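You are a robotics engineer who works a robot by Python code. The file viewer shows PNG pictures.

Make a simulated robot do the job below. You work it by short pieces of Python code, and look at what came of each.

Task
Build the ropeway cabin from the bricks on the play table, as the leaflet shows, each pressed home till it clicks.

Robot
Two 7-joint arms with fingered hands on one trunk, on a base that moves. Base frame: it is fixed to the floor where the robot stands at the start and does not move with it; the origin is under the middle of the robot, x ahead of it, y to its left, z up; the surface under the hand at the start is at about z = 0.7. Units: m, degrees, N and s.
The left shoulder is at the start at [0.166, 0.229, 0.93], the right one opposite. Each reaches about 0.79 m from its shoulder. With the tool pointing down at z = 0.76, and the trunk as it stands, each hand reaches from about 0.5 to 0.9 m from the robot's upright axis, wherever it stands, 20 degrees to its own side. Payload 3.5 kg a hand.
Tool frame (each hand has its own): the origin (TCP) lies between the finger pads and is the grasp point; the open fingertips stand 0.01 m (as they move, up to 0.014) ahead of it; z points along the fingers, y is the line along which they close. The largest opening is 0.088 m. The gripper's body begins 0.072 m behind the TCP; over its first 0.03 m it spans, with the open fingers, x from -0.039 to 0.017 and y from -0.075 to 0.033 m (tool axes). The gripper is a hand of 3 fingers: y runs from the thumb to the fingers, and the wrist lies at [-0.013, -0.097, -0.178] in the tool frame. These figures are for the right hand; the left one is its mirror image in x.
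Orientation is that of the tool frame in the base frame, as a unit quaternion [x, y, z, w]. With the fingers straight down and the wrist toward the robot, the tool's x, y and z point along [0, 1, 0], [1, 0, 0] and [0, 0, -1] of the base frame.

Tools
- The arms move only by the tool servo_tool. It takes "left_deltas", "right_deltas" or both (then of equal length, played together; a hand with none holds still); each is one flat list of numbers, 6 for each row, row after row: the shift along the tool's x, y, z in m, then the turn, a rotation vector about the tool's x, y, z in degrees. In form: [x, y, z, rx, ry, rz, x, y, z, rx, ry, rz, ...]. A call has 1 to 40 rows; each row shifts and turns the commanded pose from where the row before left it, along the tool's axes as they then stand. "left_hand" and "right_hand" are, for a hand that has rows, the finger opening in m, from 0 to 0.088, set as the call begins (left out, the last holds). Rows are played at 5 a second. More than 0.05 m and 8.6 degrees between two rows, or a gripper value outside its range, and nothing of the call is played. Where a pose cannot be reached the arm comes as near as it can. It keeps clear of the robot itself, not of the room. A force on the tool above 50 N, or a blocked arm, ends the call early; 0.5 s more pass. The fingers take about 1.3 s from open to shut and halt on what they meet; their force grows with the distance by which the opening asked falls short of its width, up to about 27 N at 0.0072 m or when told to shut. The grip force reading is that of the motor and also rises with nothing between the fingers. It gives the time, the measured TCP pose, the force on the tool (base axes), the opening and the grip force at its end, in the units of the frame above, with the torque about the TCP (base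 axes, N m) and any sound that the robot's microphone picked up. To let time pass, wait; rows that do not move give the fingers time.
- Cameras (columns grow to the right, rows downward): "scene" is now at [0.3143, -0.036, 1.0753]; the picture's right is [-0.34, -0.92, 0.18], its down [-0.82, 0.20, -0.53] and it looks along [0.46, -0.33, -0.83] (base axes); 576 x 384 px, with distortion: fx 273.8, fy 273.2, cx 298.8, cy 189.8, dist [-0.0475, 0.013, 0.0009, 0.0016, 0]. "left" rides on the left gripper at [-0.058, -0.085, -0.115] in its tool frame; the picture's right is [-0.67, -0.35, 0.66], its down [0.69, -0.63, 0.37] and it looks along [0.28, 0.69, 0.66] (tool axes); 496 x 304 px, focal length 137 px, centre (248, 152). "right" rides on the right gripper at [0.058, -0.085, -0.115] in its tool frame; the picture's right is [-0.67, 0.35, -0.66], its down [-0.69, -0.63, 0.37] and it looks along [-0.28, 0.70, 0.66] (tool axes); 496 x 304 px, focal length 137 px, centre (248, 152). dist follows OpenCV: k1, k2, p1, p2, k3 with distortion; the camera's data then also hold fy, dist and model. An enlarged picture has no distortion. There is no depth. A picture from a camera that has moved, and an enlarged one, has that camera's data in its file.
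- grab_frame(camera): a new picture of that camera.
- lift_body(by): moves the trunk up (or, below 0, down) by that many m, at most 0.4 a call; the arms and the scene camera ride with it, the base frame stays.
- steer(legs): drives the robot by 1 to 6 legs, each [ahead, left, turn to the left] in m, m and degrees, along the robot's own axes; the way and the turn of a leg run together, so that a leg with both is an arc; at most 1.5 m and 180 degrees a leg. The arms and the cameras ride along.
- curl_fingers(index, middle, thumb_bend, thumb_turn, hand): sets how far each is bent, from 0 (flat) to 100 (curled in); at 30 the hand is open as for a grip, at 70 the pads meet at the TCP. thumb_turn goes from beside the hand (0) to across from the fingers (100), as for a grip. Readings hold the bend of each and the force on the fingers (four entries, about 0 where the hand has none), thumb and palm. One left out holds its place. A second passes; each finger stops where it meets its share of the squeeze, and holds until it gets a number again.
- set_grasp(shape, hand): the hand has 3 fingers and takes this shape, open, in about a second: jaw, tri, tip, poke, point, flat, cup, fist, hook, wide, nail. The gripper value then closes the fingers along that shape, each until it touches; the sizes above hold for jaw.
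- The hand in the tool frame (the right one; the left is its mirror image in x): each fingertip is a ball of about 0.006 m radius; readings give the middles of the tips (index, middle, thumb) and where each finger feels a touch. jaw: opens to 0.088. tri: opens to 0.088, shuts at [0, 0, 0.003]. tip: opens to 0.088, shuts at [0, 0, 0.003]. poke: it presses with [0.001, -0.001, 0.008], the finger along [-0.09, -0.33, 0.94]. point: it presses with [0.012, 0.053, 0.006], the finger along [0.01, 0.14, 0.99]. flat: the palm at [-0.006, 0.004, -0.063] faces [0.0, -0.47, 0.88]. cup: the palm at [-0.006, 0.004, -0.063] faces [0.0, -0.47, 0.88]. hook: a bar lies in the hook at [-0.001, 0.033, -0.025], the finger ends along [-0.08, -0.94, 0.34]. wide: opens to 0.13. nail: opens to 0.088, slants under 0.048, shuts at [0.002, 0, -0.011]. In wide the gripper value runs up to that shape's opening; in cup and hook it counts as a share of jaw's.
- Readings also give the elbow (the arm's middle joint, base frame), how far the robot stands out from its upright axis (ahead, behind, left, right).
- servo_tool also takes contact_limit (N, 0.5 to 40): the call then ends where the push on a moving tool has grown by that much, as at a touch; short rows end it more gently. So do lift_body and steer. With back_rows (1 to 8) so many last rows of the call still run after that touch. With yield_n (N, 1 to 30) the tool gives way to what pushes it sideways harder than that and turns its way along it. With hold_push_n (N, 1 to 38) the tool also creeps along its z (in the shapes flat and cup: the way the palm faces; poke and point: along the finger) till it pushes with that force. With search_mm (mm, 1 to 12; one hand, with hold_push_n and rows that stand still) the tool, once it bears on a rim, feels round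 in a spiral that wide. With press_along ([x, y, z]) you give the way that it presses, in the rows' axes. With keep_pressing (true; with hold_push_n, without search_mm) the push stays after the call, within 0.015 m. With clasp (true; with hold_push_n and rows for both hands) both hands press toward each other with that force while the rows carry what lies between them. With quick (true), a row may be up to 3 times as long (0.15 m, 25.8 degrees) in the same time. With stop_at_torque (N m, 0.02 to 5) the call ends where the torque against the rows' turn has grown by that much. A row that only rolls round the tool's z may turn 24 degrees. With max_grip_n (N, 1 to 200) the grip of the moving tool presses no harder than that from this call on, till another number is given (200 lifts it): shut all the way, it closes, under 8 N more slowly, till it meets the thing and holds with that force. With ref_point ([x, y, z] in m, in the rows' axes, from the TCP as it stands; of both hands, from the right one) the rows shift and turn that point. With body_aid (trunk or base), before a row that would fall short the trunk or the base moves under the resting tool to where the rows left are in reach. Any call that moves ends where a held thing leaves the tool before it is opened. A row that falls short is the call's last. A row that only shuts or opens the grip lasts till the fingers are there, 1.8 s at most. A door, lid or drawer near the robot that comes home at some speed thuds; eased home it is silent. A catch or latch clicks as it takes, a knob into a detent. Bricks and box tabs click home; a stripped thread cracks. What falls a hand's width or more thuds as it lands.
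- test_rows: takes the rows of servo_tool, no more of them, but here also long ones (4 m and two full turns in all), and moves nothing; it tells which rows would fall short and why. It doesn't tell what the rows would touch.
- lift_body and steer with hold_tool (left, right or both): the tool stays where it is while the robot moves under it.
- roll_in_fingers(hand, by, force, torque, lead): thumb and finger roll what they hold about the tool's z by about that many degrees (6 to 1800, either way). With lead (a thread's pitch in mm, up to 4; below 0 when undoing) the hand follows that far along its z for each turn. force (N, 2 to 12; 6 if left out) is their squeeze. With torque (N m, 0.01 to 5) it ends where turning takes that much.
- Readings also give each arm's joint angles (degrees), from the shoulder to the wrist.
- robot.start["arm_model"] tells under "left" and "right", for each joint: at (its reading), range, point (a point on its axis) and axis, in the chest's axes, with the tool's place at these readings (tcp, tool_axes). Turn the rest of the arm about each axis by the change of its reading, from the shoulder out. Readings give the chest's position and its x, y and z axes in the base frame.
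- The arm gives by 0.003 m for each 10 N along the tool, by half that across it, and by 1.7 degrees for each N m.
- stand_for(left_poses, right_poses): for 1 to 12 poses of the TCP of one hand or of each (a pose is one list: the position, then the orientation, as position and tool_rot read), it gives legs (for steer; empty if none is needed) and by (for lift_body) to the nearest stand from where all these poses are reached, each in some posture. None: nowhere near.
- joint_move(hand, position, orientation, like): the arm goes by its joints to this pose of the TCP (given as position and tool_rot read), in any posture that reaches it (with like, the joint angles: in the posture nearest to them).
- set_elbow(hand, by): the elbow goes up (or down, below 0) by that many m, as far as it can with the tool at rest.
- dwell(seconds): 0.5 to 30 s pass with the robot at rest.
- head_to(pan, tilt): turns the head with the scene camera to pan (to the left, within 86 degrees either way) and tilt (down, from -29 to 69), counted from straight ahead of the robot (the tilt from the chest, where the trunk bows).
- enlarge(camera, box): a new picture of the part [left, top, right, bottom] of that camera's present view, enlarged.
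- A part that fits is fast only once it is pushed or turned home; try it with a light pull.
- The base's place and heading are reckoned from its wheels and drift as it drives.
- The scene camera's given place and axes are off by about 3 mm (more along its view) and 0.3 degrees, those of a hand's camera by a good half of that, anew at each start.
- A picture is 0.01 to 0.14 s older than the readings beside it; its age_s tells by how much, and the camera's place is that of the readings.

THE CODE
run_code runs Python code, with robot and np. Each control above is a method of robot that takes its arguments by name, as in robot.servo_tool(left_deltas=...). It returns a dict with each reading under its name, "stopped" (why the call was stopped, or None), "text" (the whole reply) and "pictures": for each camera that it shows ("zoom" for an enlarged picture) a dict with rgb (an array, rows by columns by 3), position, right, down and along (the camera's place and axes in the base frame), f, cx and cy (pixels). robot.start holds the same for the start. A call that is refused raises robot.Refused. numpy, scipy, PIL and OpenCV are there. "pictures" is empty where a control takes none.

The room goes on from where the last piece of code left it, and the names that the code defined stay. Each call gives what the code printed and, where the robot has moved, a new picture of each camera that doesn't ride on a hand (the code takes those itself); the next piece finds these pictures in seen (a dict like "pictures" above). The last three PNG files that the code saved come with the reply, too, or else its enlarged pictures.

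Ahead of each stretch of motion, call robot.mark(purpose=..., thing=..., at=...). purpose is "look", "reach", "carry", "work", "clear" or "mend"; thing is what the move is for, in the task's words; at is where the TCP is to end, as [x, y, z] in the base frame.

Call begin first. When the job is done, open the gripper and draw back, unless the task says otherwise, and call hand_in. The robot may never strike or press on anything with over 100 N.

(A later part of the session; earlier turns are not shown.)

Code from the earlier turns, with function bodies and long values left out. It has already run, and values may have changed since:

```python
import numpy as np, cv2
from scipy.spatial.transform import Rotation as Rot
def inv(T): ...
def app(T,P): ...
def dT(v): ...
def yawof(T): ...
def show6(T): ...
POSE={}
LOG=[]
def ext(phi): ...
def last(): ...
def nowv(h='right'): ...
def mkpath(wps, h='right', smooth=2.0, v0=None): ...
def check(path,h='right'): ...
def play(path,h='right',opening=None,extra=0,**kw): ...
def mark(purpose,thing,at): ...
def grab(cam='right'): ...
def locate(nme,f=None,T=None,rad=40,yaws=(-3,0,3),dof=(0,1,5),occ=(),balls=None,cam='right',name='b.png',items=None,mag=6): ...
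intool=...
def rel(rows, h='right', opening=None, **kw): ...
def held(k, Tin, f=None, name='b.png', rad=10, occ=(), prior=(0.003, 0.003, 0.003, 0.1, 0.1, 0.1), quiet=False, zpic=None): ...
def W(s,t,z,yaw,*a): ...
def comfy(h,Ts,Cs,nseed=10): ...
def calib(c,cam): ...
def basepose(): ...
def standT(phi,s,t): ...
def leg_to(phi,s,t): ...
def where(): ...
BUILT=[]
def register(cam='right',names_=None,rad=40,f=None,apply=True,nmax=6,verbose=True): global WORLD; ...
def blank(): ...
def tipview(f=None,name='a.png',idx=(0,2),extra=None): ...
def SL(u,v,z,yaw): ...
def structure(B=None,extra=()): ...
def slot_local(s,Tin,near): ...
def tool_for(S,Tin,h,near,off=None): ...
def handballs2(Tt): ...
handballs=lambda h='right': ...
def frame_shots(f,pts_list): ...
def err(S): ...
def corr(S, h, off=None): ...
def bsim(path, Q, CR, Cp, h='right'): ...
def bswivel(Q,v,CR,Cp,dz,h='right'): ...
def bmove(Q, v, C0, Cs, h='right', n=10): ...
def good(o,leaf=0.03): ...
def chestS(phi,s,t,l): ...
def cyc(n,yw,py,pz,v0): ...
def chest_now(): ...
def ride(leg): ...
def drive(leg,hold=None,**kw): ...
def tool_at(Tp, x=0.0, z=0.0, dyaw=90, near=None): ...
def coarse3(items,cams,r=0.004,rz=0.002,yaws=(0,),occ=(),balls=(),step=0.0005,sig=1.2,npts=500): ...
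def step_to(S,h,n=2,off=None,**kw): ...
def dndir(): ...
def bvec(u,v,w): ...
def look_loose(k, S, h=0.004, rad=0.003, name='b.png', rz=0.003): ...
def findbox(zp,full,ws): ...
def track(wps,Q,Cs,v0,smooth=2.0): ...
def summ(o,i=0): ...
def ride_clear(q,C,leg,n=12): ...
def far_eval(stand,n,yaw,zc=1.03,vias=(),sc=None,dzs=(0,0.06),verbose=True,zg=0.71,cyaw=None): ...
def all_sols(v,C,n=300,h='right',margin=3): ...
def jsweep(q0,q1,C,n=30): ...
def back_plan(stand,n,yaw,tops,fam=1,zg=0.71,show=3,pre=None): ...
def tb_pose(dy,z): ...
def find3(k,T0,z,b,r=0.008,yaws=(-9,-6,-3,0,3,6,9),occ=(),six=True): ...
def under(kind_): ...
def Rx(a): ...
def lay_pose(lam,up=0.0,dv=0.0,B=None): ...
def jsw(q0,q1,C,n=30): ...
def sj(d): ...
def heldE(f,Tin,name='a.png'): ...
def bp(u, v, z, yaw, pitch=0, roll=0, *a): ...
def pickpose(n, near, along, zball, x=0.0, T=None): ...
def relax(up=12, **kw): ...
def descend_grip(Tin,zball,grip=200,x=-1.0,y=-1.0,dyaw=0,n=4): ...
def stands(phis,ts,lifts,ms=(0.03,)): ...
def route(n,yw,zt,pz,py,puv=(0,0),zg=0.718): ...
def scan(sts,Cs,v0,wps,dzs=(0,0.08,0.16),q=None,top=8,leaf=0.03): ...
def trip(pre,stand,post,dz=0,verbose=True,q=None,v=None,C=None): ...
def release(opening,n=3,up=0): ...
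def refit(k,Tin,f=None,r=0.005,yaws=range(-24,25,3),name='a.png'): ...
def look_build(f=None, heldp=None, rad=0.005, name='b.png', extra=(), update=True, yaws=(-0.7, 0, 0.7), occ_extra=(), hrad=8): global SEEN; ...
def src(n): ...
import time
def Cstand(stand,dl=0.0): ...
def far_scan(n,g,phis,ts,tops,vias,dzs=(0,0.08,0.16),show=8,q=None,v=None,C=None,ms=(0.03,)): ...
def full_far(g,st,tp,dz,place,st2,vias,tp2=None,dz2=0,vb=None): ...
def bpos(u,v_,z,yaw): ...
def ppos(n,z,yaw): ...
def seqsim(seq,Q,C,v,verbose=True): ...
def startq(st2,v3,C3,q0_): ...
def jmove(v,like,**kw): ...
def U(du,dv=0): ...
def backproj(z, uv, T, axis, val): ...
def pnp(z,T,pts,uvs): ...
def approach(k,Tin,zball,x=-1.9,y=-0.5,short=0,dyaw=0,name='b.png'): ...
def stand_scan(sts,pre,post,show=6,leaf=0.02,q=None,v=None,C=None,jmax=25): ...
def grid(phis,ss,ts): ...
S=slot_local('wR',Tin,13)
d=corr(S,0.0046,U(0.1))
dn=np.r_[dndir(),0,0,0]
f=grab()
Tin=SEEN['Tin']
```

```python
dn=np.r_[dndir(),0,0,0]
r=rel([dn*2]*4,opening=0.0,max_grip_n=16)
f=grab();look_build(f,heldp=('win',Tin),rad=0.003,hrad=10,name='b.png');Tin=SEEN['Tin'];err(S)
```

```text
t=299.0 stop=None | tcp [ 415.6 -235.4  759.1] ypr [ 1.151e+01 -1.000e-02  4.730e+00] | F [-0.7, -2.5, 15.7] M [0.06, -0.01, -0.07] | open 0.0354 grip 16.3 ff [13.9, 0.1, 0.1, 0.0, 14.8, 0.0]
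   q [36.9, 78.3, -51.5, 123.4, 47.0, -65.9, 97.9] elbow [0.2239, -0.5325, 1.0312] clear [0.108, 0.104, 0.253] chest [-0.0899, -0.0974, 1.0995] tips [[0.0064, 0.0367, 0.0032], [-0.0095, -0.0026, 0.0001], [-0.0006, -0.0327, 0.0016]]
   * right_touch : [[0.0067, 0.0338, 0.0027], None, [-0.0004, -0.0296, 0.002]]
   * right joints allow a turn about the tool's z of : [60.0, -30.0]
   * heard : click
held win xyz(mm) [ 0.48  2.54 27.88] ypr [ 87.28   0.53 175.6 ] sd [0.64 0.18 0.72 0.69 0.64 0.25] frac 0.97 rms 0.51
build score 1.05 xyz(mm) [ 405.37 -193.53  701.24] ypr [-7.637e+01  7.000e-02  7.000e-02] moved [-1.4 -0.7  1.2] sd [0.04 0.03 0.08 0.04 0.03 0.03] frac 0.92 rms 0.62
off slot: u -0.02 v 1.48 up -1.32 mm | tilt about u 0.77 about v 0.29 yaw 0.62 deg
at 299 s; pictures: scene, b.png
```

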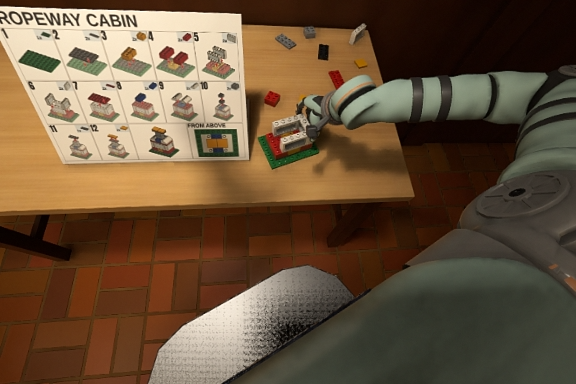

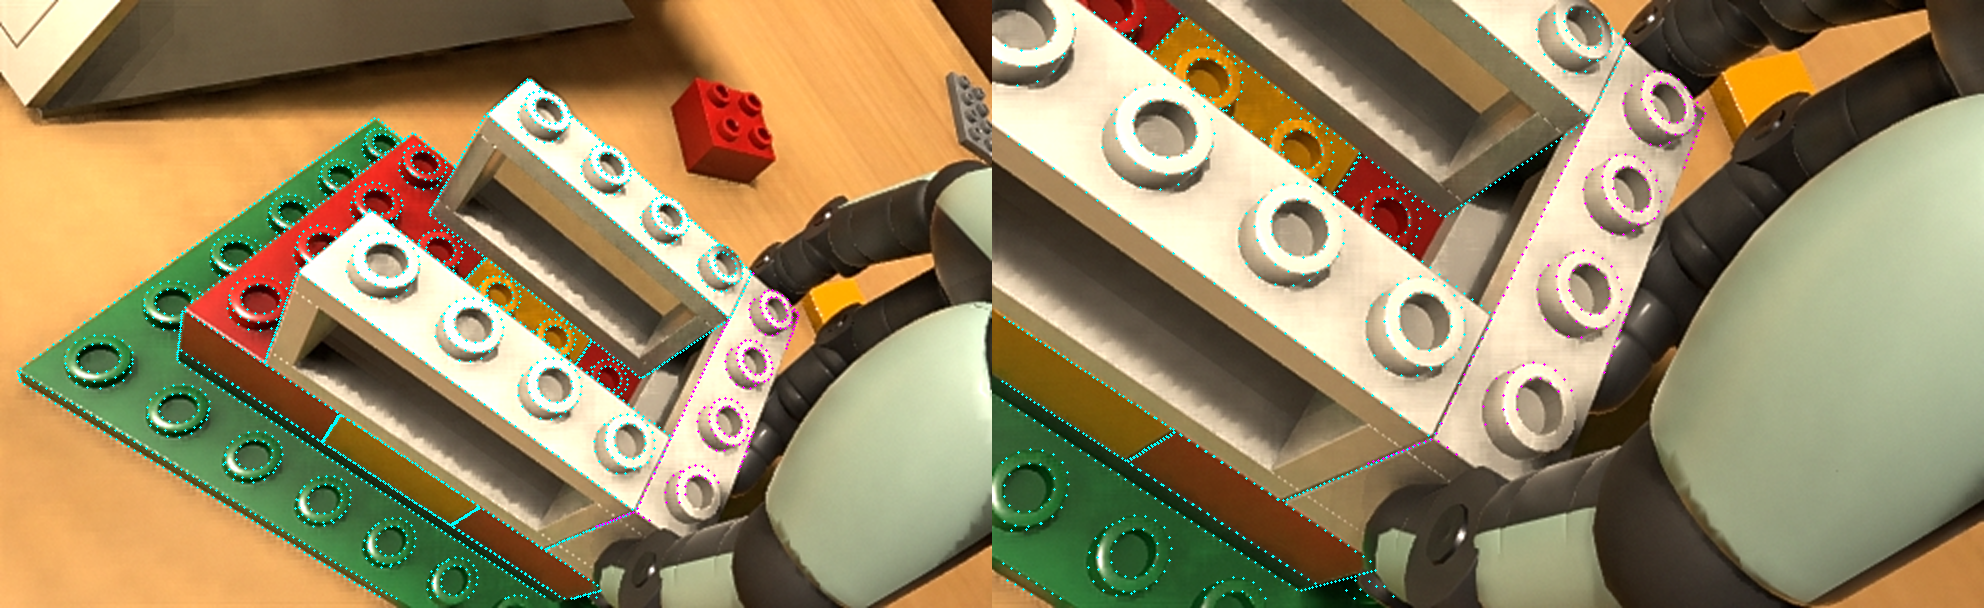

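```python
BUILT.append('wR');v=nowv();mark('clear','third window',(v[0],v[1],0.79))
dn=np.r_[dndir(),0,0,0];ru=np.r_[bvec(1,0,0),0,0,0]
r=rel([-dn*4+ru*3,-dn*2+ru*3,dn*0,dn*0,-dn*10,-dn*22],opening=0.076)
f=grab();look_build(f,rad=0.003,name='b.png')
```

```text
t=301.2 stop=None | tcp [ 419.3 -241.   790.4] ypr [11.66  0.26  4.51] | F [-0.1, 0.7, 0.0] M [-0.01, 0.01, 0.01] | open 0.0748 grip 0.1 ff [0.0, 0.1, 0.0, 0.0, 0.0, 0.0]
   q [39.2, 83.1, -49.4, 126.5, 53.5, -66.9, 96.9] elbow [0.2241, -0.5394, 1.0555] clear [0.111, 0.136, 0.257] chest [-0.0874, -0.0967, 1.0987] tips [[0.005, 0.0446, 0.0025], [-0.0092, 0.0446, 0.0028], [-0.0009, -0.0443, 0.0029]]
   * right joints allow a turn about the tool's z of : [50.0, -30.0]
build score 0.77 xyz(mm) [ 408.31 -197.63  701.1 ] ypr [-7.609e+01 -4.000e-02 -3.000e-02] moved [ 2.9 -4.1  1.1] sd [0.05 0.04 0.1  0.05 0.04 0.04] frac 0.94 rms 0.59
at 301 s; pictures: scene, b.png
```

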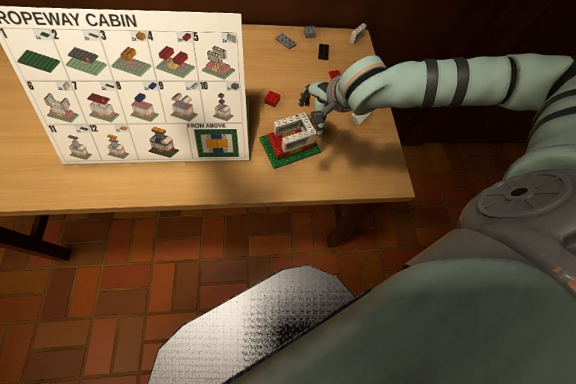

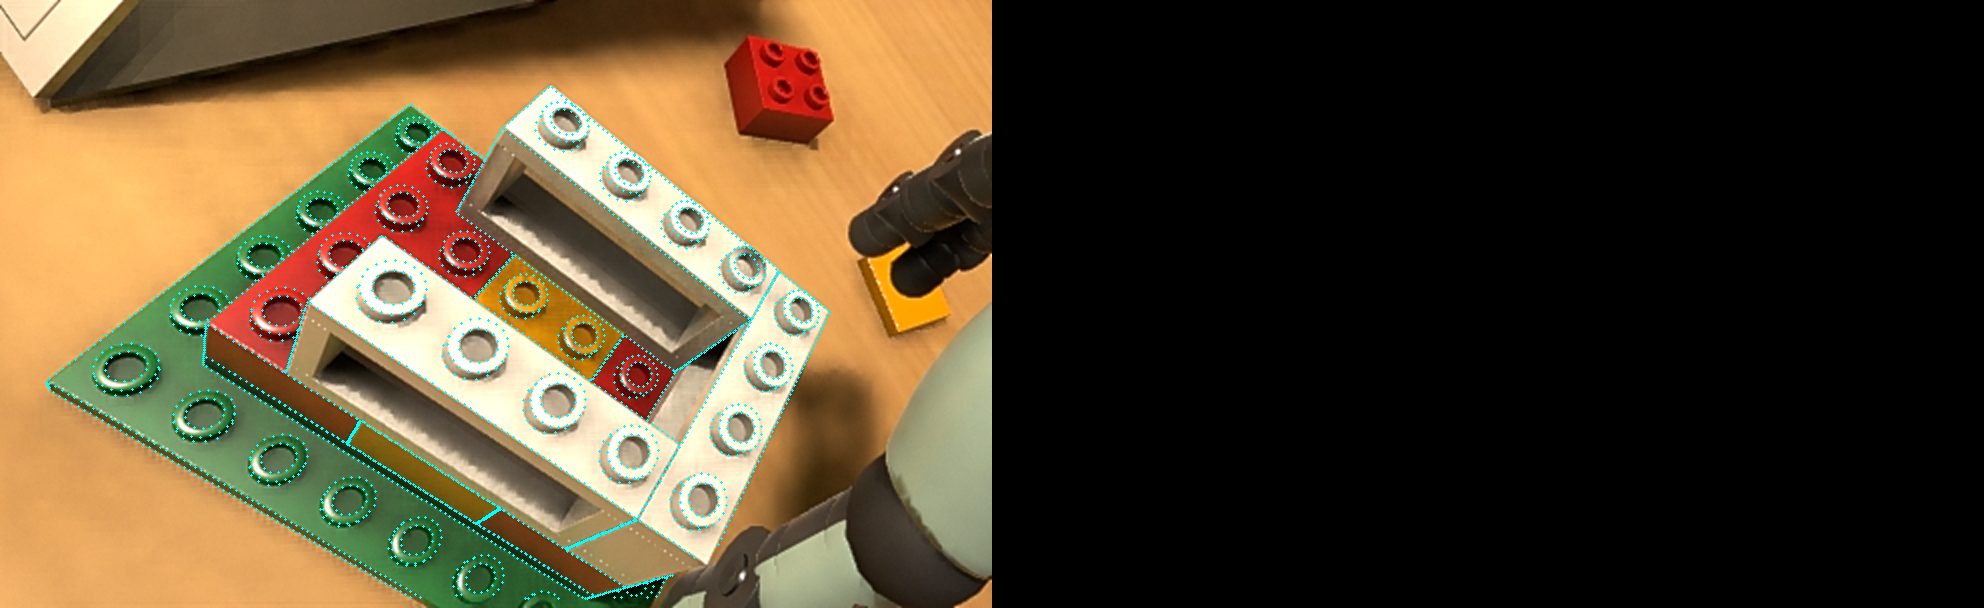

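```python
Y=yawof(POSE['base'])+90
g=pickpose('win4',40,False,0.0155);g[4]=-7;print(g)
post=[(g[0]-0.02,g[1]+0.01,0.785,g[3],-5,0),tuple(g),(g[0],g[1],0.77,g[3],-7,0),W(0.3,0.22,0.82,80,-7,0),bpos(-46,0,112,Y+90)+(-7,0),bpos(-42,0,52,Y+90)+(-7,0)]
t0=time.time()
res=stand_scan(grid((15,25,35,45),(-0.34,-0.31,-0.28,-0.255),(0.16,0.22,0.28,0.34)),[W(0.24,0.16,0.80,30)],post,leaf=0.025,jmax=30);print(time.time()-t0)
```

```text
[ 0.7933455  -0.48864069  0.7185     40.3500434  -7.          0.        ]
pre err 0.001 leaf 0.119 self 0.258 wall 0.137 mar 51 j4 19 jump 20 q [ 42.  96. -56. 107.  79. -31.  35.] elbow z 1.11
0 ok of 56
3.950538158416748
at 301 s; pictures: none, as the robot has not moved
```

```python
C,q=chest_now();pl=np.array(bpos(-40,0,50,Y+90)+(-7,0))
for st in grid((15,25,35,45),(-0.31,-0.28,-0.255),(0.10,0.16,0.22,0.28)):
    C2=ride(leg_to(*st))@C;s=''
    for gg in (g,pl):
        qq,a,P=all_sols(gg,C2,n=40,margin=5);m=qq[:,5]<0
        s+=' | %2d %s'%(m.sum(),(a[m].max().round(3),qq[m][a[m].argmax()].round(0)) if m.any() else '')
    print(st,s)
T_=trip([W(0.24,0.16,0.80,30)],(25,-0.28,0.16),post[:2])
```

```text
(15, -0.31, 0.1)  |  0  | 13 (np.float64(0.021), array([ 116.,    6., -142.,   69., -117.,  -35., -114.]))
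(15, -0.31, 0.16)  |  0  | 16 (np.float64(0.021), array([ 50.,  14., -35.,  82.,  92., -87., -23.]))
(15, -0.31, 0.22)  |  0  | 15 (np.float64(0.021), array([  39.,   10.,  -20.,   92.,   92., -107.,  -21.]))
(15, -0.31, 0.28)  |  0  | 16 (np.float64(0.021), array([ 106.,   45., -129.,  100., -157.,  -20., -117.]))
(15, -0.28, 0.1)  |  0  | 15 (np.float64(0.021), array([  44.,  -17.,   -8.,   76.,   67., -109.,  -28.]))
(15, -0.28, 0.16)  |  0  | 18 (np.float64(0.021), array([ 47.,  13., -36.,  89.,  89., -88., -18.]))
(15, -0.28, 0.22)  |  0  | 11 (np.float64(0.021), array([ 63.,  41., -67., 100., 101., -54., -23.]))
(15, -0.28, 0.28)  |  0  | 12 (np.float64(0.021), array([ 115.,   36., -142.,  106., -109.,  -24., -156.]))
(15, -0.255, 0.1)  |  0  | 15 (np.float64(0.021), array([ 50.,   4., -39.,  82.,  82., -85., -17.]))
(15, -0.255, 0.16)  |  0  | 14 (np.float64(0.021), array([ 108.,   26., -123.,   95., -153.,   -9., -113.]))
(15, -0.255, 0.22)  |  0  |  7 (np.float64(0.021), array([ 81.,  44., -92., 105., 102., -29., -22.]))
(15, -0.255, 0.28)  |  0  | 11 (np.float64(0.021), array([ 32.,  29., -31., 111.,  96., -93., -17.]))
(25, -0.31, 0.1)  |  0  | 17 (np.float64(0.022), array([ 44.,   7., -20.,  83.,  82., -97., -20.]))
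(25, -0.31, 0.16)  |  0  | 16 (np.float64(0.021), array([ 50.,  36., -46.,  95.,  96., -69., -18.]))
(25, -0.31, 0.22)  |  0  | 17 (np.float64(0.021), array([ 33.,  28., -22., 103.,  95., -94., -18.]))
(25, -0.31, 0.28)  |  0  | 15 (np.float64(0.021), array([ 80.,  68., -99., 111., 126., -23., -52.]))
(25, -0.28, 0.1)  |  0  | 19 (np.float64(0.021), array([ 101.,   33., -116.,   90.,  158.,   -9.,  -65.]))
(25, -0.28, 0.16)  |  0  | 18 (np.float64(0.021), array([  90.,   47., -104.,  102.,  108.,  -16.,  -25.]))
(25, -0.28, 0.22)  |  0  |  6 (np.float64(0.021), array([ 72.,  58., -85., 110.,  98., -31., -20.]))
(25, -0.28, 0.28)  |  0  | 12 (np.float64(0.021), array([  21.,  -10.,   14.,  115.,  106., -159.,   -4.]))
(25, -0.255, 0.1)  |  0  | 18 (np.float64(0.021), array([ 57.,  29., -56.,  95.,  86., -62.,  -7.]))
(25, -0.255, 0.16)  |  0  | 13 (np.float64(0.021), array([ 102.,   41., -120.,  106.,   18.,   -1.,   67.]))
(25, -0.255, 0.22)  |  0  |  9 (np.float64(0.021), array([ 101.,   51., -123.,  114.,  -29.,   -2.,  108.]))
(25, -0.255, 0.28)  |  0  | 10 (np.float64(0.021), array([  97.,   62., -124.,  121.,   21.,   -0.,   48.]))
(35, -0.31, 0.1)  |  0  | 13 (np.float64(0.021), array([ 102.,   46., -123.,   97., -159.,   -7., -110.]))
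(35, -0.31, 0.16)  |  0  | 17 (np.float64(0.021), array([ 49.,  55., -54., 106.,  95., -51., -15.]))
(35, -0.31, 0.22)  |  0  | 10 (np.float64(0.021), array([  25.,  -12.,   24.,  112.,   98., -155.,   -8.]))
(35, -0.31, 0.28)  |  0  | 21 (np.float64(0.021), array([ 106.,   71., -142.,  118., -118.,  -15., -165.]))
(35, -0.28, 0.1)  |  0  |  4 (np.float64(0.021), array([ 67.,  50., -75., 102.,  88., -38.,  -4.]))
(35, -0.28, 0.16)  |  0  | 13 (np.float64(0.021), array([  24.,   13.,   -8.,  110.,   86., -108.,  -11.]))
(35, -0.28, 0.22)  |  0  |  9 (np.float64(0.021), array([  94.,   67., -121.,  119.,   17.,   -2.,   56.]))
(35, -0.28, 0.28)  |  0  | 13 (np.float64(0.021), array([  94.,   77., -127.,  124., -129.,   -3., -166.]))
(45, -0.31, 0.1)  |  0  | 14 (np.float64(0.021), array([ 32.,  44., -27., 106.,  88., -71.,  -9.]))
(45, -0.31, 0.16)  |  0  | 15 (np.float64(0.021), array([  92.,   73., -119.,  115.,   49.,   -0.,   26.]))
(45, -0.31, 0.22)  |  0  | 19 (np.float64(0.021), array([  89.,   83., -121.,  121., -158.,   -2., -133.]))
(45, -0.31, 0.28)  |  0  | 16 (np.float64(0.021), array([ 100.,   -4.,  142.,  124.,   -2., -141., -120.]))
(45, -0.28, 0.1)  | 19 (np.float64(0.418), array([ 48.,  70., -64.,  36., 159., -36., -54.])) | 18 (np.float64(0.021), array([ 23.,  21., -10., 111.,  82., -97.,  -7.]))
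(45, -0.28, 0.16)  | 15 (np.float64(0.371), array([ 36.,  65., -21.,  28., 131., -52., -51.])) | 15 (np.float64(0.021), array([ 22.,  54., -27., 119.,  86., -64.,  -7.]))
(45, -0.28, 0.22)  |  0  |  8 (np.float64(0.021), array([  94.,   80., -130.,  126.,  -50.,   -8.,  123.]))
(45, -0.28, 0.28)  |  0  | 20 (np.float64(0.021), array([ -6.,  36.,   7., 129.,  99., -92., -20.]))
(25, -0.28, 0.16) [ 0.024 -0.205 -0.067] 
  pre  err 0.001 leaf 0.119 self 0.258 wall 0.137 mar 51 j4 19 jump 20 q [ 42.  96. -56. 107.  79. -31.  35.] elbow z 1.11 
  ride [0.204 0.146 0.051] to [ 0.348 -0.017  0.8  ] 30.0 
  post err 0.089 leaf 0.362 self 0.200 wall 0.044 mar 33 j4 -8 jump 25 q [ 64.  41. -42.  14. 131. -54. -54.] elbow z 0.97 [False]
at 301 s; pictures: none, as the robot has not moved
```

```python
sts=[(ph,round(-(ext(ph)+m),3),t) for ph in (40,45,50,55,60) for m in (0.03,0.05) for t in (0.04,0.08,0.12,0.16,0.2)]
for pre in ([W(0.22,0.14,0.80,20)],[W(0.20,0.05,0.80,10)]):
    res=stand_scan(sts,pre,post,leaf=0.015,jmax=40,show=5)
```

```text
pre err 0.001 leaf 0.121 self 0.258 wall 0.137 mar 47 j4 18 jump 12 q [ 35. 100. -52. 114.  62. -33.  61.] elbow z 1.13
28 ok of 50
  0.039 (40, np.float64(-0.263), 0.04) [-0.05 -0.32 14.93] [0.225 0.146 0.03 ] [0.376 0.007 0.8  ] 
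      err 0.000 leaf 0.021 self 0.205 wall 0.037 mar 48 j4 33 jump 17 q [ 63.  45. -66.  99.  82. -45.   4.] elbow z 0.97
  0.039 (40, np.float64(-0.283), 0.04) [-0.07 -0.31 14.93] [0.225 0.146 0.05 ] [0.356 0.007 0.8  ] 
      err 0.001 leaf 0.021 self 0.206 wall 0.037 mar 46 j4 19 jump 17 q [ 63.  45. -65.  96.  87. -45.  -2.] elbow z 0.97
  0.038 (40, np.float64(-0.283), 0.08) [-0.05 -0.27 14.93] [0.225 0.146 0.05 ] [0.356 0.047 0.8  ] 
      err 0.001 leaf 0.021 self 0.217 wall 0.037 mar 40 j4 20 jump 20 q [ 59.  52. -65. 103.  85. -44.  -1.] elbow z 0.97
  0.038 (45, np.float64(-0.281), 0.04) [-0.08 -0.31 19.93] [0.225 0.146 0.05 ] [0.358 0.063 0.8  ] 
      err 0.000 leaf 0.021 self 0.219 wall 0.037 mar 42 j4 29 jump 19 q [ 59.  53. -65. 102.  83. -42.   2.] elbow z 0.98
  0.038 (45, np.float64(-0.261), 0.04) [-0.07 -0.32 19.93] [0.225 0.146 0.03 ] [0.378 0.063 0.8  ] 
      err 0.000 leaf 0.021 self 0.217 wall 0.037 mar 46 j4 32 jump 19 q [ 59.  52. -65. 104.  77. -43.   9.] elbow z 0.97
pre err 0.000 leaf 0.121 self 0.253 wall 0.136 mar 34 j4 18 jump 10 q [ 22. 113. -52. 114.  44. -19.  81.] elbow z 1.18
21 ok of 50
  0.04 (60, np.float64(-0.254), 0.08) [-0.08 -0.28 34.93] [0.225 0.146 0.03 ] [0.392 0.183 0.8  ] 
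      err 0.001 leaf 0.021 self 0.200 wall 0.037 mar 30 j4 13 jump 11 q [ 33.  76. -50. 125.  62. -36.  22.] elbow z 1.01
  0.039 (40, np.float64(-0.263), 0.04) [-0.05 -0.32 14.93] [0.306 0.146 0.03 ] [ 0.379 -0.085  0.8  ] 
      err 0.001 leaf 0.021 self 0.202 wall 0.037 mar 36 j4 32 jump 17 q [ 60.  44. -63.  99.  82. -48.   3.] elbow z 0.95
  0.038 (40, np.float64(-0.283), 0.04) [-0.07 -0.31 14.93] [0.306 0.146 0.05 ] [ 0.359 -0.085  0.8  ] 
      err 0.001 leaf 0.021 self 0.203 wall 0.037 mar 36 j4 19 jump 18 q [ 60.  44. -61.  96.  86. -48.  -3.] elbow z 0.96
  0.037 (40, np.float64(-0.283), 0.08) [-0.05 -0.27 14.93] [0.306 0.146 0.05 ] [ 0.359 -0.045  0.8  ] 
      err 0.001 leaf 0.021 self 0.215 wall 0.037 mar 36 j4 22 jump 22 q [ 56.  51. -61. 103.  85. -47.  -2.] elbow z 0.96
  0.037 (40, np.float64(-0.263), 0.08) [-0.03 -0.28 14.93] [0.306 0.146 0.03 ] [ 0.379 -0.045  0.8  ] 
      err 0.001 leaf 0.021 self 0.214 wall 0.037 mar 36 j4 31 jump 22 q [ 56.  50. -62. 106.  80. -47.   4.] elbow z 0.96
at 301 s; pictures: none, as the robot has not moved
```

```python
print(len(LOG),[k for k in LOG[10].keys() if not k.startswith(('left','right'))])
for i,L in enumerate(LOG):
    if 'right_position' not in L: continue
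    z=L['right_position'][2]
    t=L.get('time',L.get('t'))
    if i>125: break
    tp=np.array(L['right_fingertips']);R=Rot.from_quat(L['right_tool_rot']).as_matrix();hb=(z+(tp@R.T)[:,2]-0.7)*1000
    if hb.min()<45:
        ff=np.array(L['right_finger forces'],float)
        print(i,t,L.get('right_shape'),'xy',np.round(np.array(L['right_position'][:2])*1000),'ballz',hb.round(1),'Fz %.1f'%L['right_ft_force'][2],'open %.1f'%(L['right_opening']*1000),'ff',ff[[0,1,4]],str(L.get('stopped'))[:20] if L.get('stopped') else '')
```

```text
Fz 0.0 open 26.1 ff [5.8 0.  5.8] 
21 None nail xy [ 559. -345.] ballz [31.7 71.2 33.8] Fz 0.6 open 26.1 ff [6.3 0.1 6.4] 
24 None jaw xy [ 449. -276.] ballz [42.6 41.  36.1] Fz -0.1 open 76.4 ff [0.1 0.  0.1] 
25 None jaw xy [ 451. -277.] ballz [32.  29.3 28.8] Fz 0.3 open 37.8 ff [0.1 0.  0. ] 
26 None jaw xy [ 449. -274.] ballz [13.5 12.5  9.2] Fz -0.1 open 43.1 ff [0.1 0.  0. ] 
27 None jaw xy [ 450. -272.] ballz [11.2 10.3  8.2] Fz 1.5 open 27.1 ff [7.2 2.2 7.5] 
28 None jaw xy [ 450. -272.] ballz [30.  29.5 28.6] Fz -0.9 open 26.3 ff [ 7.8  3.7 11.5] 
29 None jaw xy [ 391. -221.] ballz [21.6 23.1 23. ] Fz 0.2 open 26.3 ff [ 7.8  3.6 11.5] 
30 None jaw xy [ 387. -220.] ballz [18.6 20.1 20.4] Fz -0.6 open 26.3 ff [ 7.9  3.8 11.4] 
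31 None jaw xy [ 389. -222.] ballz [22.1 23.7 23.1] Fz -0.1 open 26.0 ff [ 8.   3.6 11.5] 
32 None jaw xy [ 388. -220.] ballz [17.5 19.1 18.5] Fz 0.2 open 26.0 ff [ 7.9  3.6 11.5] 
33 None jaw xy [ 388. -222.] ballz [17.7 19.2 18.5] Fz -0.8 open 26.2 ff [ 7.8  3.7 11.5] stopped in row 3 (ri
34 None jaw xy [ 389. -222.] ballz [18.3 18.4 16.7] Fz 3.0 open 26.9 ff [2.7 1.2 6.8] 
35 None jaw xy [ 388. -221.] ballz [18.4 18.5 16.8] Fz 1.8 open 26.9 ff [2.2 0.9 5.1] 
36 None jaw xy [ 389. -222.] ballz [19.6 19.7 18. ] Fz -0.2 open 26.9 ff [2.3 0.7 3.1] 
37 None jaw xy [ 389. -221.] ballz [19.2 19.6 18.4] Fz -0.5 open 35.3 ff [0.1 0.1 0. ] 
38 None jaw xy [ 388. -221.] ballz [32.6 33.  31.8] Fz 0.3 open 35.3 ff [0.  0.  0.1] 
39 None jaw xy [ 382. -206.] ballz [30.8 31.6 32.3] Fz 0.5 open 5.5 ff [0. 0. 0.] 
40 None jaw xy [ 386. -207.] ballz [21.4 22.1 22. ] Fz 4.1 open 0.0 ff [0. 0. 0.] stopped in row 10 (r
41 None jaw xy [ 384. -207.] ballz [18.7 19.1 19.3] Fz 31.5 open 0.0 ff [0. 0. 0.] 
42 None jaw xy [ 384. -206.] ballz [37.2 38.4 38.8] Fz 0.0 open 0.0 ff [0.  0.1 0. ] 
46 None jaw xy [690. 155.] ballz [34.7 34.7 35. ] Fz -0.3 open 43.5 ff [0.  0.  0.1] 
47 None jaw xy [693. 158.] ballz [ 8.8  8.8 10.8] Fz 0.3 open 38.1 ff [0.1 0.  0. ] 
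48 None jaw xy [694. 158.] ballz [7.3 7.3 9.3] Fz 1.1 open 38.1 ff [0.  1.  0.6] stopped in row 5 (ri
49 None jaw xy [694. 158.] ballz [7.1 7.5 8.3] Fz 3.0 open 27.4 ff [3.7 2.2 6.8] 
50 None jaw xy [692. 157.] ballz [18.4 17.8 19. ] Fz -0.4 open 11.5 ff [0.  0.1 0. ] stopped in row 4 (ri
51 None jaw xy [693. 158.] ballz [7.7 7.5 8.6] Fz 1.3 open 37.7 ff [0.3 0.  0.1] stopped in row 11 (r
52 None jaw xy [693. 158.] ballz [7.7 7.7 9. ] Fz 1.1 open 28.6 ff [1.3 0.7 2.4] 
53 None jaw xy [690. 152.] ballz [21.5 20.7 22.5] Fz 0.3 open 20.0 ff [0.1 0.  0. ] stopped in row 3 (ri
54 None nail xy [689. 151.] ballz [23.3 63.3 23.6] Fz 0.3 open 77.8 ff [0.  0.1 0. ] 
55 None nail xy [695. 158.] ballz [13.4 42.  13.5] Fz -0.2 open 41.8 ff [0.1 0.  0. ] 
56 None nail xy [695. 155.] ballz [ 6.6 35.2  6.9] Fz -0.6 open 42.0 ff [0.1 0.  0. ] stopped in row 9 (ri
57 None nail xy [695. 155.] ballz [ 5.  41.8  5.8] Fz 3.9 open 26.1 ff [8.4 0.  6.5] 
58 None nail xy [708.  64.] ballz [18.3 56.4 20.6] Fz 7.9 open 23.9 ff [25.8  0.  12. ] 
59 None nail xy [708.  65.] ballz [30.1 59.5 31. ] Fz -0.3 open 8.5 ff [0.  0.  0.1] stopped in row 3 (ri
60 None nail xy [713.  89.] ballz [12.4 41.8 13.2] Fz 2.6 open 43.1 ff [0.  0.  2.2] stopped in row 11 (r
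61 None nail xy [712.  96.] ballz [12.7 42.1 13. ] Fz -1.1 open 41.7 ff [0.  0.1 0. ] 
62 None nail xy [710.  95.] ballz [ 6.7 36.1  7. ] Fz -0.1 open 41.7 ff [0.  0.  0.1] stopped in row 8 (ri
63 None nail xy [711.  94.] ballz [ 6.6 40.8  6.8] Fz 2.8 open 26.5 ff [6.5 0.1 5.8] 
64 None nail xy [702.  38.] ballz [19.9 54.5 20.4] Fz 0.8 open 26.0 ff [4.2 0.  5.2] 
65 None nail xy [702.  37.] ballz [30.7 59.2 30.6] Fz -0.2 open 43.0 ff [0.1 0.  0.1] 
66 None jaw xy [702.  37.] ballz [18.8 16.4 19.2] Fz 0.6 open 81.8 ff [0.  0.  0.1] 
67 None jaw xy [698.  57.] ballz [22.5 22.2 23.4] Fz -0.9 open 7.5 ff [ 6.   4.6 10.8] 
71 None jaw xy [ 413. -197.] ballz [41.9 43.6 36.8] Fz -0.2 open 5.2 ff [4.3 5.6 9.9] 
72 None jaw xy [ 420. -199.] ballz [35.2 37.7 29.3] Fz 0.3 open 6.9 ff [1.9 4.  5.8] 
73 None jaw xy [ 418. -198.] ballz [29.1 31.8 23.7] Fz -0.8 open 5.9 ff [1.6 3.9 5.1] 
74 None jaw xy [ 416. -197.] ballz [33.1 35.6 24.5] Fz 0.6 open 18.6 ff [0.  0.1 0. ] 
76 None jaw xy [ 398. -195.] ballz [15.5 17.8 18.4] Fz 0.7 open 80.5 ff [0.  0.  0.1] 
77 None jaw xy [ 402. -197.] ballz [34.2 36.5 37.1] Fz -0.1 open 80.5 ff [0.1 0.1 0. ] 
78 None jaw xy [ 412. -193.] ballz [26.6 28.2 28.6] Fz 0.1 open 32.3 ff [0. 0. 0.] 
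79 None jaw xy [ 412. -194.] ballz [27.1 27.2 26.1] Fz 0.6 open 1.7 ff [0.  0.  0.3] stopped in row 3 (ri
80 None jaw xy [ 414. -193.] ballz [22.9 22.2 24.1] Fz 31.2 open 1.2 ff [36.2  0.   0.1] 
81 None jaw xy [ 411. -193.] ballz [27.  27.  27.8] Fz 0.7 open 0.4 ff [0.  0.1 0.1] 
82 None jaw xy [ 406. -195.] ballz [25.1 25.1 25.9] Fz 0.3 open 0.5 ff [0.  0.  0.1] stopped in row 8 (ri
83 None jaw xy [ 405. -195.] ballz [20.  22.7 21.6] Fz 30.2 open 1.8 ff [12.2 17.4 13.4] 
84 None jaw xy [ 406. -196.] ballz [25.7 25.9 25.7] Fz -0.6 open 0.7 ff [0.1 0.1 0. ] stopped in row 6 (ri
85 None jaw xy [ 406. -194.] ballz [20.8 22.5 24.4] Fz 37.8 open 1.1 ff [ 0.  13.5 36.2] 
86 None jaw xy [ 412. -193.] ballz [23.3 23.2 23.8] Fz 1.9 open 1.7 ff [0.7 1.  0. ] 
87 None jaw xy [ 411. -193.] ballz [19.9 21.5 18.9] Fz 33.0 open 5.8 ff [ 5.5 17.7 22.9] 
88 None jaw xy [ 412. -194.] ballz [31.3 31.7 32.3] Fz 0.3 open 5.0 ff [0. 0. 0.] 
89 None jaw xy [ 407. -344.] ballz [32.7 32.7 32.7] Fz -0.2 open 44.8 ff [0.  0.  0.1] 
90 None jaw xy [ 409. -343.] ballz [13.4 13.4 13.4] Fz 0.1 open 44.8 ff [0.  0.1 0. ] 
91 None jaw xy [ 409. -343.] ballz [13.8 13.4 14.4] Fz -0.2 open 22.4 ff [16.7 10.  26.5] 
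92 None jaw xy [ 418. -194.] ballz [35.9 35.5 35.7] Fz -0.1 open 22.3 ff [16.6  9.6 26.4] 
93 None jaw xy [ 420. -193.] ballz [31.5 30.9 31.6] Fz 0.4 open 22.3 ff [16.7  9.8 26.3] 
94 None jaw xy [ 419. -193.] ballz [26.8 26.2 27.9] Fz 11.8 open 22.3 ff [16.6  9.8 28. ] 
95 None jaw xy [ 418. -193.] ballz [24.8 24.8 24.3] Fz 0.3 open 45.0 ff [0. 0. 0.] 
98 None jaw xy [731. -51.] ballz [37.4 37.5 37.3] Fz -0.1 open 46.1 ff [0.1 0.  0. ] 
99 None jaw xy [732. -53.] ballz [13.1 13.2 13. ] Fz -0.1 open 46.1 ff [0. 0. 0.] 
100 None jaw xy [732. -53.] ballz [11.6 12.8 14.1] Fz 0.1 open 21.5 ff [16.9  9.8 26.5] 
101 None jaw xy [ 380. -199.] ballz [37.5 37.9 37.8] Fz 0.1 open 20.9 ff [18.2  8.4 26.5] 
102 None jaw xy [ 388. -200.] ballz [33. 33. 34.] Fz -0.4 open 20.9 ff [19.6 10.6 28. ] 
103 None jaw xy [ 386. -199.] ballz [30. 30. 31.] Fz 0.1 open 22.0 ff [ 9.5  6.4 15.9] 
104 None jaw xy [ 387. -198.] ballz [34.1 34.3 33.6] Fz 0.3 open 23.1 ff [10.5  4.4 14.8] 
105 None jaw xy [ 391. -199.] ballz [31.5 31.8 32.3] Fz 0.1 open 23.0 ff [10.8  3.8 14.5] 
106 None jaw xy [ 392. -196.] ballz [24.6 25.5 25.1] Fz 10.2 open 23.7 ff [10.2  4.  17.3] 
107 None jaw xy [ 392. -196.] ballz [25.3 26.  25.6] Fz 14.0 open 24.2 ff [14.2  6.9 22.1] 
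108 None jaw xy [ 392. -197.] ballz [35.7 35.4 35.9] Fz -0.6 open 44.8 ff [0. 0. 0.] 
109 None jaw xy [ 815. -168.] ballz [37.2 39.  40. ] Fz -0.3 open 78.1 ff [0.1 0.1 0. ] 
110 None jaw xy [ 811. -169.] ballz [12.5 14.3 15.3] Fz 0.1 open 78.1 ff [0.  0.1 0.1] 
111 None jaw xy [ 812. -169.] ballz [12.6 13.1 14.4] Fz -0.1 open 58.2 ff [ 6.4  4.4 10.8] 
114 None jaw xy [ 414. -234.] ballz [36.4 37.  38.9] Fz -0.5 open 57.9 ff [ 6.7  4.7 11.4] 
115 None jaw xy [ 412. -226.] ballz [31.2 32.4 32.8] Fz -0.2 open 57.9 ff [ 6.7  4.6 11.3] 
116 None jaw xy [ 413. -226.] ballz [30.9 32.4 32.6] Fz -0.4 open 57.9 ff [ 6.6  4.6 11.3] 
117 None jaw xy [ 415. -225.] ballz [27.2 26.1 26.3] Fz 18.1 open 51.2 ff [14.7  9.5 26.2] 
118 None jaw xy [ 414. -225.] ballz [25.  23.9 24.5] Fz 27.0 open 51.0 ff [15.2 10.1 27.5] 
119 None jaw xy [ 413. -226.] ballz [19.9 18.8 19.1] Fz -0.3 open 78.9 ff [0.1 0.  0. ] 
124 None jaw xy [829. 156.] ballz [38.9 38.7 40.6] Fz 0.5 open 86.6 ff [0.1 0.  0. ] 
125 None jaw xy [829. 158.] ballz [13.1 12.8 14.7] Fz 0.7 open 86.6 ff [0. 0. 0.]
at 301 s; pictures: none, as the robot has not moved
```

```python
for i,L in enumerate(LOG[:24]):
    if 'right_position' not in L: continue
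    z=L['right_position'][2]
    tp=np.array(L['right_fingertips']);R=Rot.from_quat(L['right_tool_rot']).as_matrix();hb=(z+(tp@R.T)[:,2]-0.7)*1000
    ff=np.array(L['right_finger forces'],float)
    print(i,L.get('right_shape'),np.round(np.array(L['right_position'])*1000),'ballz',hb.round(1),'Fz %.1f'%L['right_ft_force'][2],'open %.1f'%(L['right_opening']*1000),'ff',ff[[0,1,4]],str(L.get('stopped'))[:60] if L.get('stopped') else '')
for i in (48,49,52,57,63,64):
    L=LOG[i];print(i,L['right_fingertips'],L.get('right_touch'))
```

```text
0 jaw [ 397. -420. 1145.] ballz [442.3 442.7 444.5] Fz 0.1 open 87.5 ff [0.1 0.  0.1] 
1 jaw [ 395. -418. 1147.] ballz [444.8 445.2 446.6] Fz -0.7 open 87.5 ff [0.1 0.  0. ] 
2 wide [ 395. -418. 1148.] ballz [457.8 458.  459.6] Fz 0.7 open 126.4 ff [0.1 0.1 0. ] 
3 wide [ 645. -232.  756.] ballz [61.8 60.3 62.2] Fz -0.3 open 113.1 ff [0.  0.1 0. ] 
4 wide [ 650. -306.  716.] ballz [19.  17.9 20.2] Fz -0.2 open 108.2 ff [0.1 0.  0. ] 
5 wide [ 652. -307.  704.] ballz [7.1 5.3 8.2] Fz 0.2 open 107.9 ff [0.1 0.5 0.1] stopped in row 9 (right hand): the force on the tool changed
6 wide [ 651. -306.  706.] ballz [ 8.8  6.9 10. ] Fz 0.2 open 107.8 ff [0.1 0.  0.1] 
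7 wide [ 652. -305.  709.] ballz [ 8.   7.  10.7] Fz 4.5 open 96.7 ff [0.1 3.7 0. ] 
8 wide [ 649. -307.  706.] ballz [9.8 8.1 7.6] Fz 0.5 open 102.1 ff [0.  0.  0.1] 
9 wide [ 649. -304.  711.] ballz [10.6  9.4  9.4] Fz 7.8 open 84.2 ff [4.8 3.  6.2] 
10 wide [ 650. -308.  708.] ballz [8.5 9.4 9.2] Fz -0.6 open 97.7 ff [0. 0. 0.] 
11 wide [ 648. -308.  705.] ballz [5.2 7.1 6.7] Fz 0.1 open 97.9 ff [0.1 0.6 0. ] stopped in row 7 (right hand): the force on the tool changed
12 wide [ 649. -306.  707.] ballz [5.2 6.  5.6] Fz 5.0 open 88.7 ff [4.7 2.2 6.3] 
13 wide [ 648. -305.  726.] ballz [22.6 22.6 22.6] Fz 0.7 open 71.9 ff [0. 0. 0.] stopped in row 4 (right hand): the held thing left the tool;
14 nail [ 648. -305.  726.] ballz [23.1 64.7 24.1] Fz 0.3 open 82.7 ff [0.1 0.  0. ] 
15 nail [ 649. -307.  730.] ballz [44.  70.5 43.3] Fz -0.1 open 32.0 ff [0.1 0.1 0.1] 
16 nail [ 648. -309.  729.] ballz [39.2 69.3 40.1] Fz -0.6 open 34.0 ff [0. 0. 0.] 
17 nail [ 650. -308.  710.] ballz [21.5 50.3 21.4] Fz 0.3 open 41.9 ff [0.1 0.  0.1] 
18 nail [ 650. -308.  695.] ballz [ 6.5 35.6  7. ] Fz 0.7 open 42.4 ff [0.5 0.  0.1] stopped in row 7 (right hand): the force on the tool changed
19 nail [ 650. -308.  695.] ballz [ 6.1 43.9  6.7] Fz 3.3 open 26.4 ff [8.6 0.  8.3] 
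20 nail [ 651. -307.  723.] ballz [32.4 71.9 34.1] Fz 0.0 open 26.1 ff [5.8 0.  5.8] 
21 nail [ 559. -345.  722.] ballz [31.7 71.2 33.8] Fz 0.6 open 26.1 ff [6.3 0.1 6.4] 
22 nail [ 429. -236.  746.] ballz [55.7 86.8 59.4] Fz 0.8 open 11.9 ff [0.  0.  0.1] stopped in row 10 (right hand): the held thing left the tool
23 nail [ 449. -278.  742.] ballz [52.7 89.  52.7] Fz 0.4 open 0.1 ff [0. 0. 0.] 
48 [[0.0051, 0.0258, 0.0031], [-0.0098, 0.0253, 0.0031], [-0.0002, -0.0252, 0.0011]] [None, [-0.0084, 0.0246, 0.0096], [0.0029, -0.0284, 0.0098]]
49 [[0.0048, 0.0192, 0.0035], [-0.0096, 0.0191, 0.0031], [0.0006, -0.0205, 0.0023]] [[0.0057, 0.0144, 0.0037], [-0.0094, 0.0147, 0.0036], [0.0004, -0.0162, 0.0037]]
52 [[0.0047, 0.0201, 0.0031], [-0.0086, 0.0203, 0.0031], [0.0006, -0.0211, 0.0018]] [[0.0051, 0.0154, 0.0035], [-0.0094, 0.0151, 0.0039], [0.0001, -0.0171, 0.0039]]
57 [[0.0013, 0.0179, -0.0098], [-0.0078, -0.0022, -0.0466], [0.0011, -0.0211, -0.0106]] [[0.0011, 0.0146, -0.0084], None, [0.0015, -0.0169, -0.0082]]
63 [[0.0005, 0.0179, -0.0107], [-0.0075, -0.0024, -0.0448], [0.0012, -0.0214, -0.0107]] [[0.0018, 0.0141, -0.0091], None, [0.0013, -0.0179, -0.0109]]
64 [[0.0006, 0.0179, -0.0102], [-0.0075, -0.0024, -0.0448], [0.0012, -0.0214, -0.0107]] [[-0.0005, 0.0141, -0.0073], None, [-0.0012, -0.0178, -0.0042]]
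at 301 s; pictures: none, as the robot has not moved
```

```python
mark('reach','fourth window',g[:3])
v=nowv();p=mkpath([W(0.25,0.17,0.80,22)]);check(p);r=play(p,opening=0.036)
st=(42,-0.278,0.08)
T_=trip(None,st,post)
```

```text
sim: rows 5 ikerr 0.0002 leaf 0.118@0 table/wall 0.136 self 0.257 jointmargin 19(j4) q_end [ 42.  92. -53. 107.  70. -39.  53.] elbow [ 0.211 -0.552  1.098]
test: every row is in reach
t=302.7 stop=None | tcp [ 494.4 -336.   801. ] ypr [22.16 -0.32 -0.06] | F [-1.1, 0.1, 0.1] M [0.03, 0.0, 0.03] | open 0.0355 grip 0.1 ff [0.0, 0.1, 0.0, 0.0, 0.0, 0.0]
   q [40.9, 92.8, -52.2, 107.5, 69.2, -38.8, 52.9] elbow [0.2089, -0.5549, 1.1002] clear [0.2, 0.147, 0.259] chest [-0.0872, -0.097, 1.0986] tips [[0.0048, 0.0221, 0.0035], [-0.0091, 0.0254, 0.0032], [-0.0007, -0.0223, 0.0016]]
   * right joints allow a turn about the tool's z of : [90.0, 0.0]
(42, -0.278, 0.08) [-0.049 -0.276 16.933] 
   
  ride [0.2   0.147 0.045] to [0.38  0.107 0.801] 39.0 
  post err 0.001 leaf 0.021 self 0.221 wall 0.037 mar 40 j4 28 jump 20 q [ 57.  54. -63. 106.  82. -43.   1.] elbow z 0.97 [False]
at 303 s; pictures: scene
```

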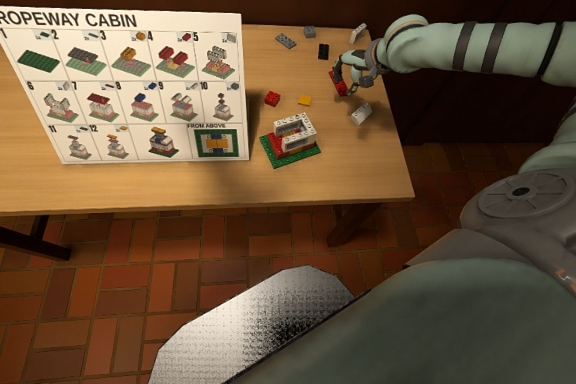

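```python
r=drive(T_['leg']);f=grab();register(f=f)
g=pickpose('win4',40,False,0.0155);g[4]=-7;hov=g.copy();hov[2]=0.764
p=mkpath([hov]);s=check(p)
```

```text
t=305.0 stop=None | tcp [ 620.  -410.4  801.6] ypr [ 3.951e+01 -2.600e-01 -1.000e-02] | F [0.7, 0.1, -0.3] M [0.0, 0.0, 0.01] | open 0.0365 grip 0.1 ff [0.0, 0.0, 0.1, 0.1, 0.1, 0.0]
   q [40.8, 92.7, -52.1, 107.6, 69.0, -38.9, 53.1] elbow [0.4103, -0.6996, 1.1035] clear [0.286, 0.148, 0.259] chest [-0.0061, -0.3557, 1.098] tips [[0.0046, 0.0244, 0.0023], [-0.0089, 0.0241, 0.0027], [0.0006, -0.0231, 0.0023]]
   stand [42.367 -0.277  0.078]
reg [('slopeA', 0.99, 0.83, [2.2, -3.5], 0.1), ('red26A', 0.85, 0.95, [2.0, -3.4], 0.17), ('tileA', 1.0, 0.98, [1.9, -3.7], 0.25), ('tileB', 1.03, 0.96, [1.9, -2.8], 0.26), ('red22', 0.93, 0.94, [1.7, -3.4], 0.38), ('grey24', 0.84, 0.9, [1.0, -3.1], 0.05)]
shift mm [ 1.8 -3.3] yaw 0.11 resid 0.7
sim: rows 7 ikerr 0.0002 leaf 0.287@0 table/wall 0.034 self 0.244 jointmargin 39(j4) q_end [ 47.  69. -42.  45. 124. -41. -30.] elbow [ 0.441 -0.627  1.011]
test: every row is in reach
at 305 s; pictures: scene, 1037_zoom.png, 1038_zoom.png, 1039_zoom.png
```

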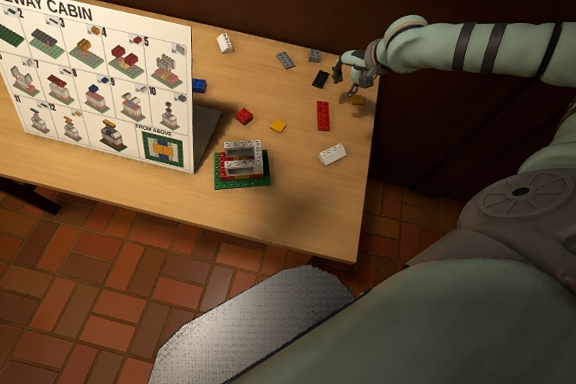

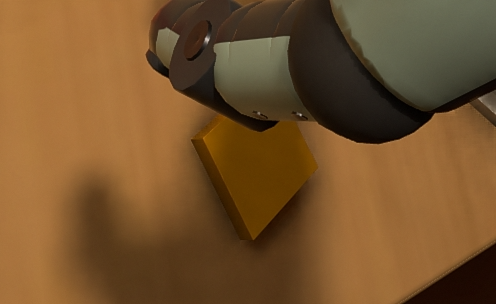

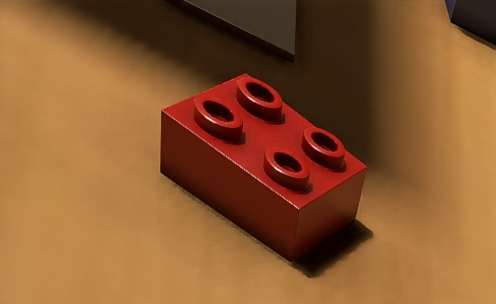

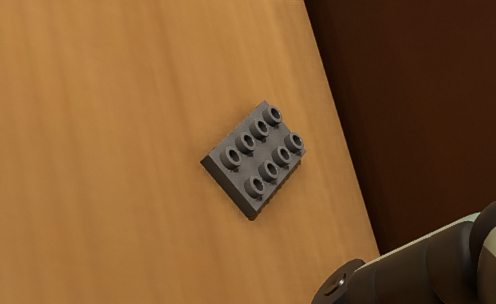

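```python
r=play(p)
f=grab();T,z=locate('win4',f);Tin=intool(T,z);print(show6(Tin))
```

```text
t=307.8 stop=None | tcp [ 791.2 -490.2  763. ] ypr [40.43 -6.98 -0.1 ] | F [-0.6, 0.0, 0.3] M [-0.01, 0.02, 0.03] | open 0.0365 grip 0.0 ff [0.1, 0.0, 0.0, 0.0, 0.0, 0.1]
   q [45.3, 69.3, -39.8, 45.5, 122.1, -41.7, -29.6] elbow [0.4406, -0.632, 1.0123] clear [0.412, 0.037, 0.244] chest [-0.0058, -0.3532, 1.0981] tips [[0.0046, 0.0244, 0.0023], [-0.0089, 0.0241, 0.0027], [0.0006, -0.0231, 0.0023]]
   * right joints allow a turn about the tool's z of : [10.0, -10.0]
win4 score 1.11 xyz(mm) [ 791.41 -487.92  700.  ] ypr [130.48   0.     0.  ] shift [-2.   1.9  0. ] frac 0.96 rms 0.5 
   6dof xyz(mm) [ 791.83 -487.84  699.42] ypr [1.3032e+02 1.5000e-01 5.0000e-02] sd [0.2  0.09 0.28 0.14 0.17 0.15] 0.42
xyz(mm) [ 1.8  -7.   63.44] ypr [-2.0000e-02  2.6000e-01 -1.7292e+02]
at 308 s; pictures: scene, b.png
```

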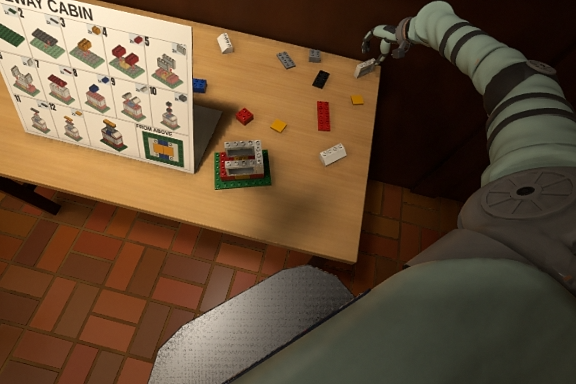

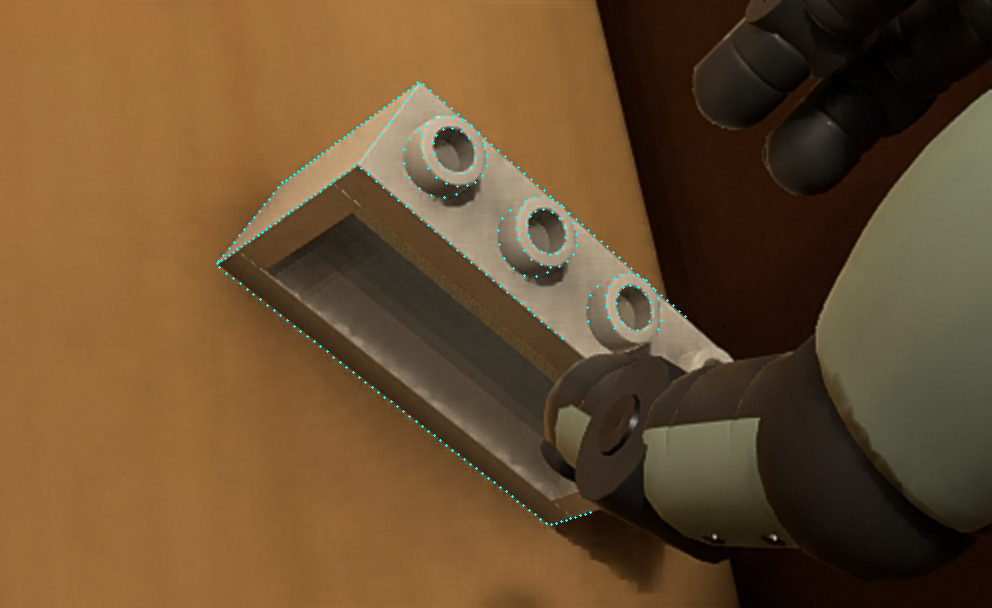

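```python
d=np.array([Tin[0,3]*1000+1.0,Tin[1,3]*1000+3.9,Tin[2,3]*1000-20.5,0,0,0]);print(d)
r=rel([d*[0.6,0.4,0.4,0,0,0],d*[0.4,0.4,0.4,0,0,0],d*[0,0.2,0.2,0,0,0]])
Tin=inv(dT(np.r_[d[:3]/1000,0,0,0]))@Tin
Tin,z=held('win',Tin)
print((app(inv(Tin),np.array(last()['right_fingertips']))*1000).round(1))
```

```text
[ 2.80437703 -3.09865729 42.93623058  0.          0.          0.        ]
t=308.8 stop=None | tcp [ 789.1 -486.2  720.5] ypr [40.54 -7.08 -0.06] | F [-0.2, 0.7, -0.2] M [-0.01, -0.01, -0.02] | open 0.0365 grip 0.0 ff [0.0, 0.0, 0.1, 0.1, 0.0, 0.0]
   q [45.5, 61.9, -36.5, 36.2, 123.0, -41.5, -38.4] elbow [0.4406, -0.6052, 0.9838] clear [0.418, 0.039, 0.235] chest [-0.0057, -0.3531, 1.0981] tips [[0.0046, 0.0244, 0.0023], [-0.0089, 0.0241, 0.0027], [0.0006, -0.0231, 0.0023]]
   * right joints allow a turn about the tool's z of : [10.0, 0.0]
held win xyz(mm) [-2.01 -2.23 20.99] ypr [ 1.1000e-01 -0.0000e+00 -1.7286e+02] sd [0.3  0.13 0.29 0.15 0.22 0.24] frac 0.98 rms 0.49
[[  6.7 -24.1  21.9]
 [ -6.8 -23.9  21.4]
 [  2.6  23.   16. ]]
at 309 s; pictures: scene, b.png
```

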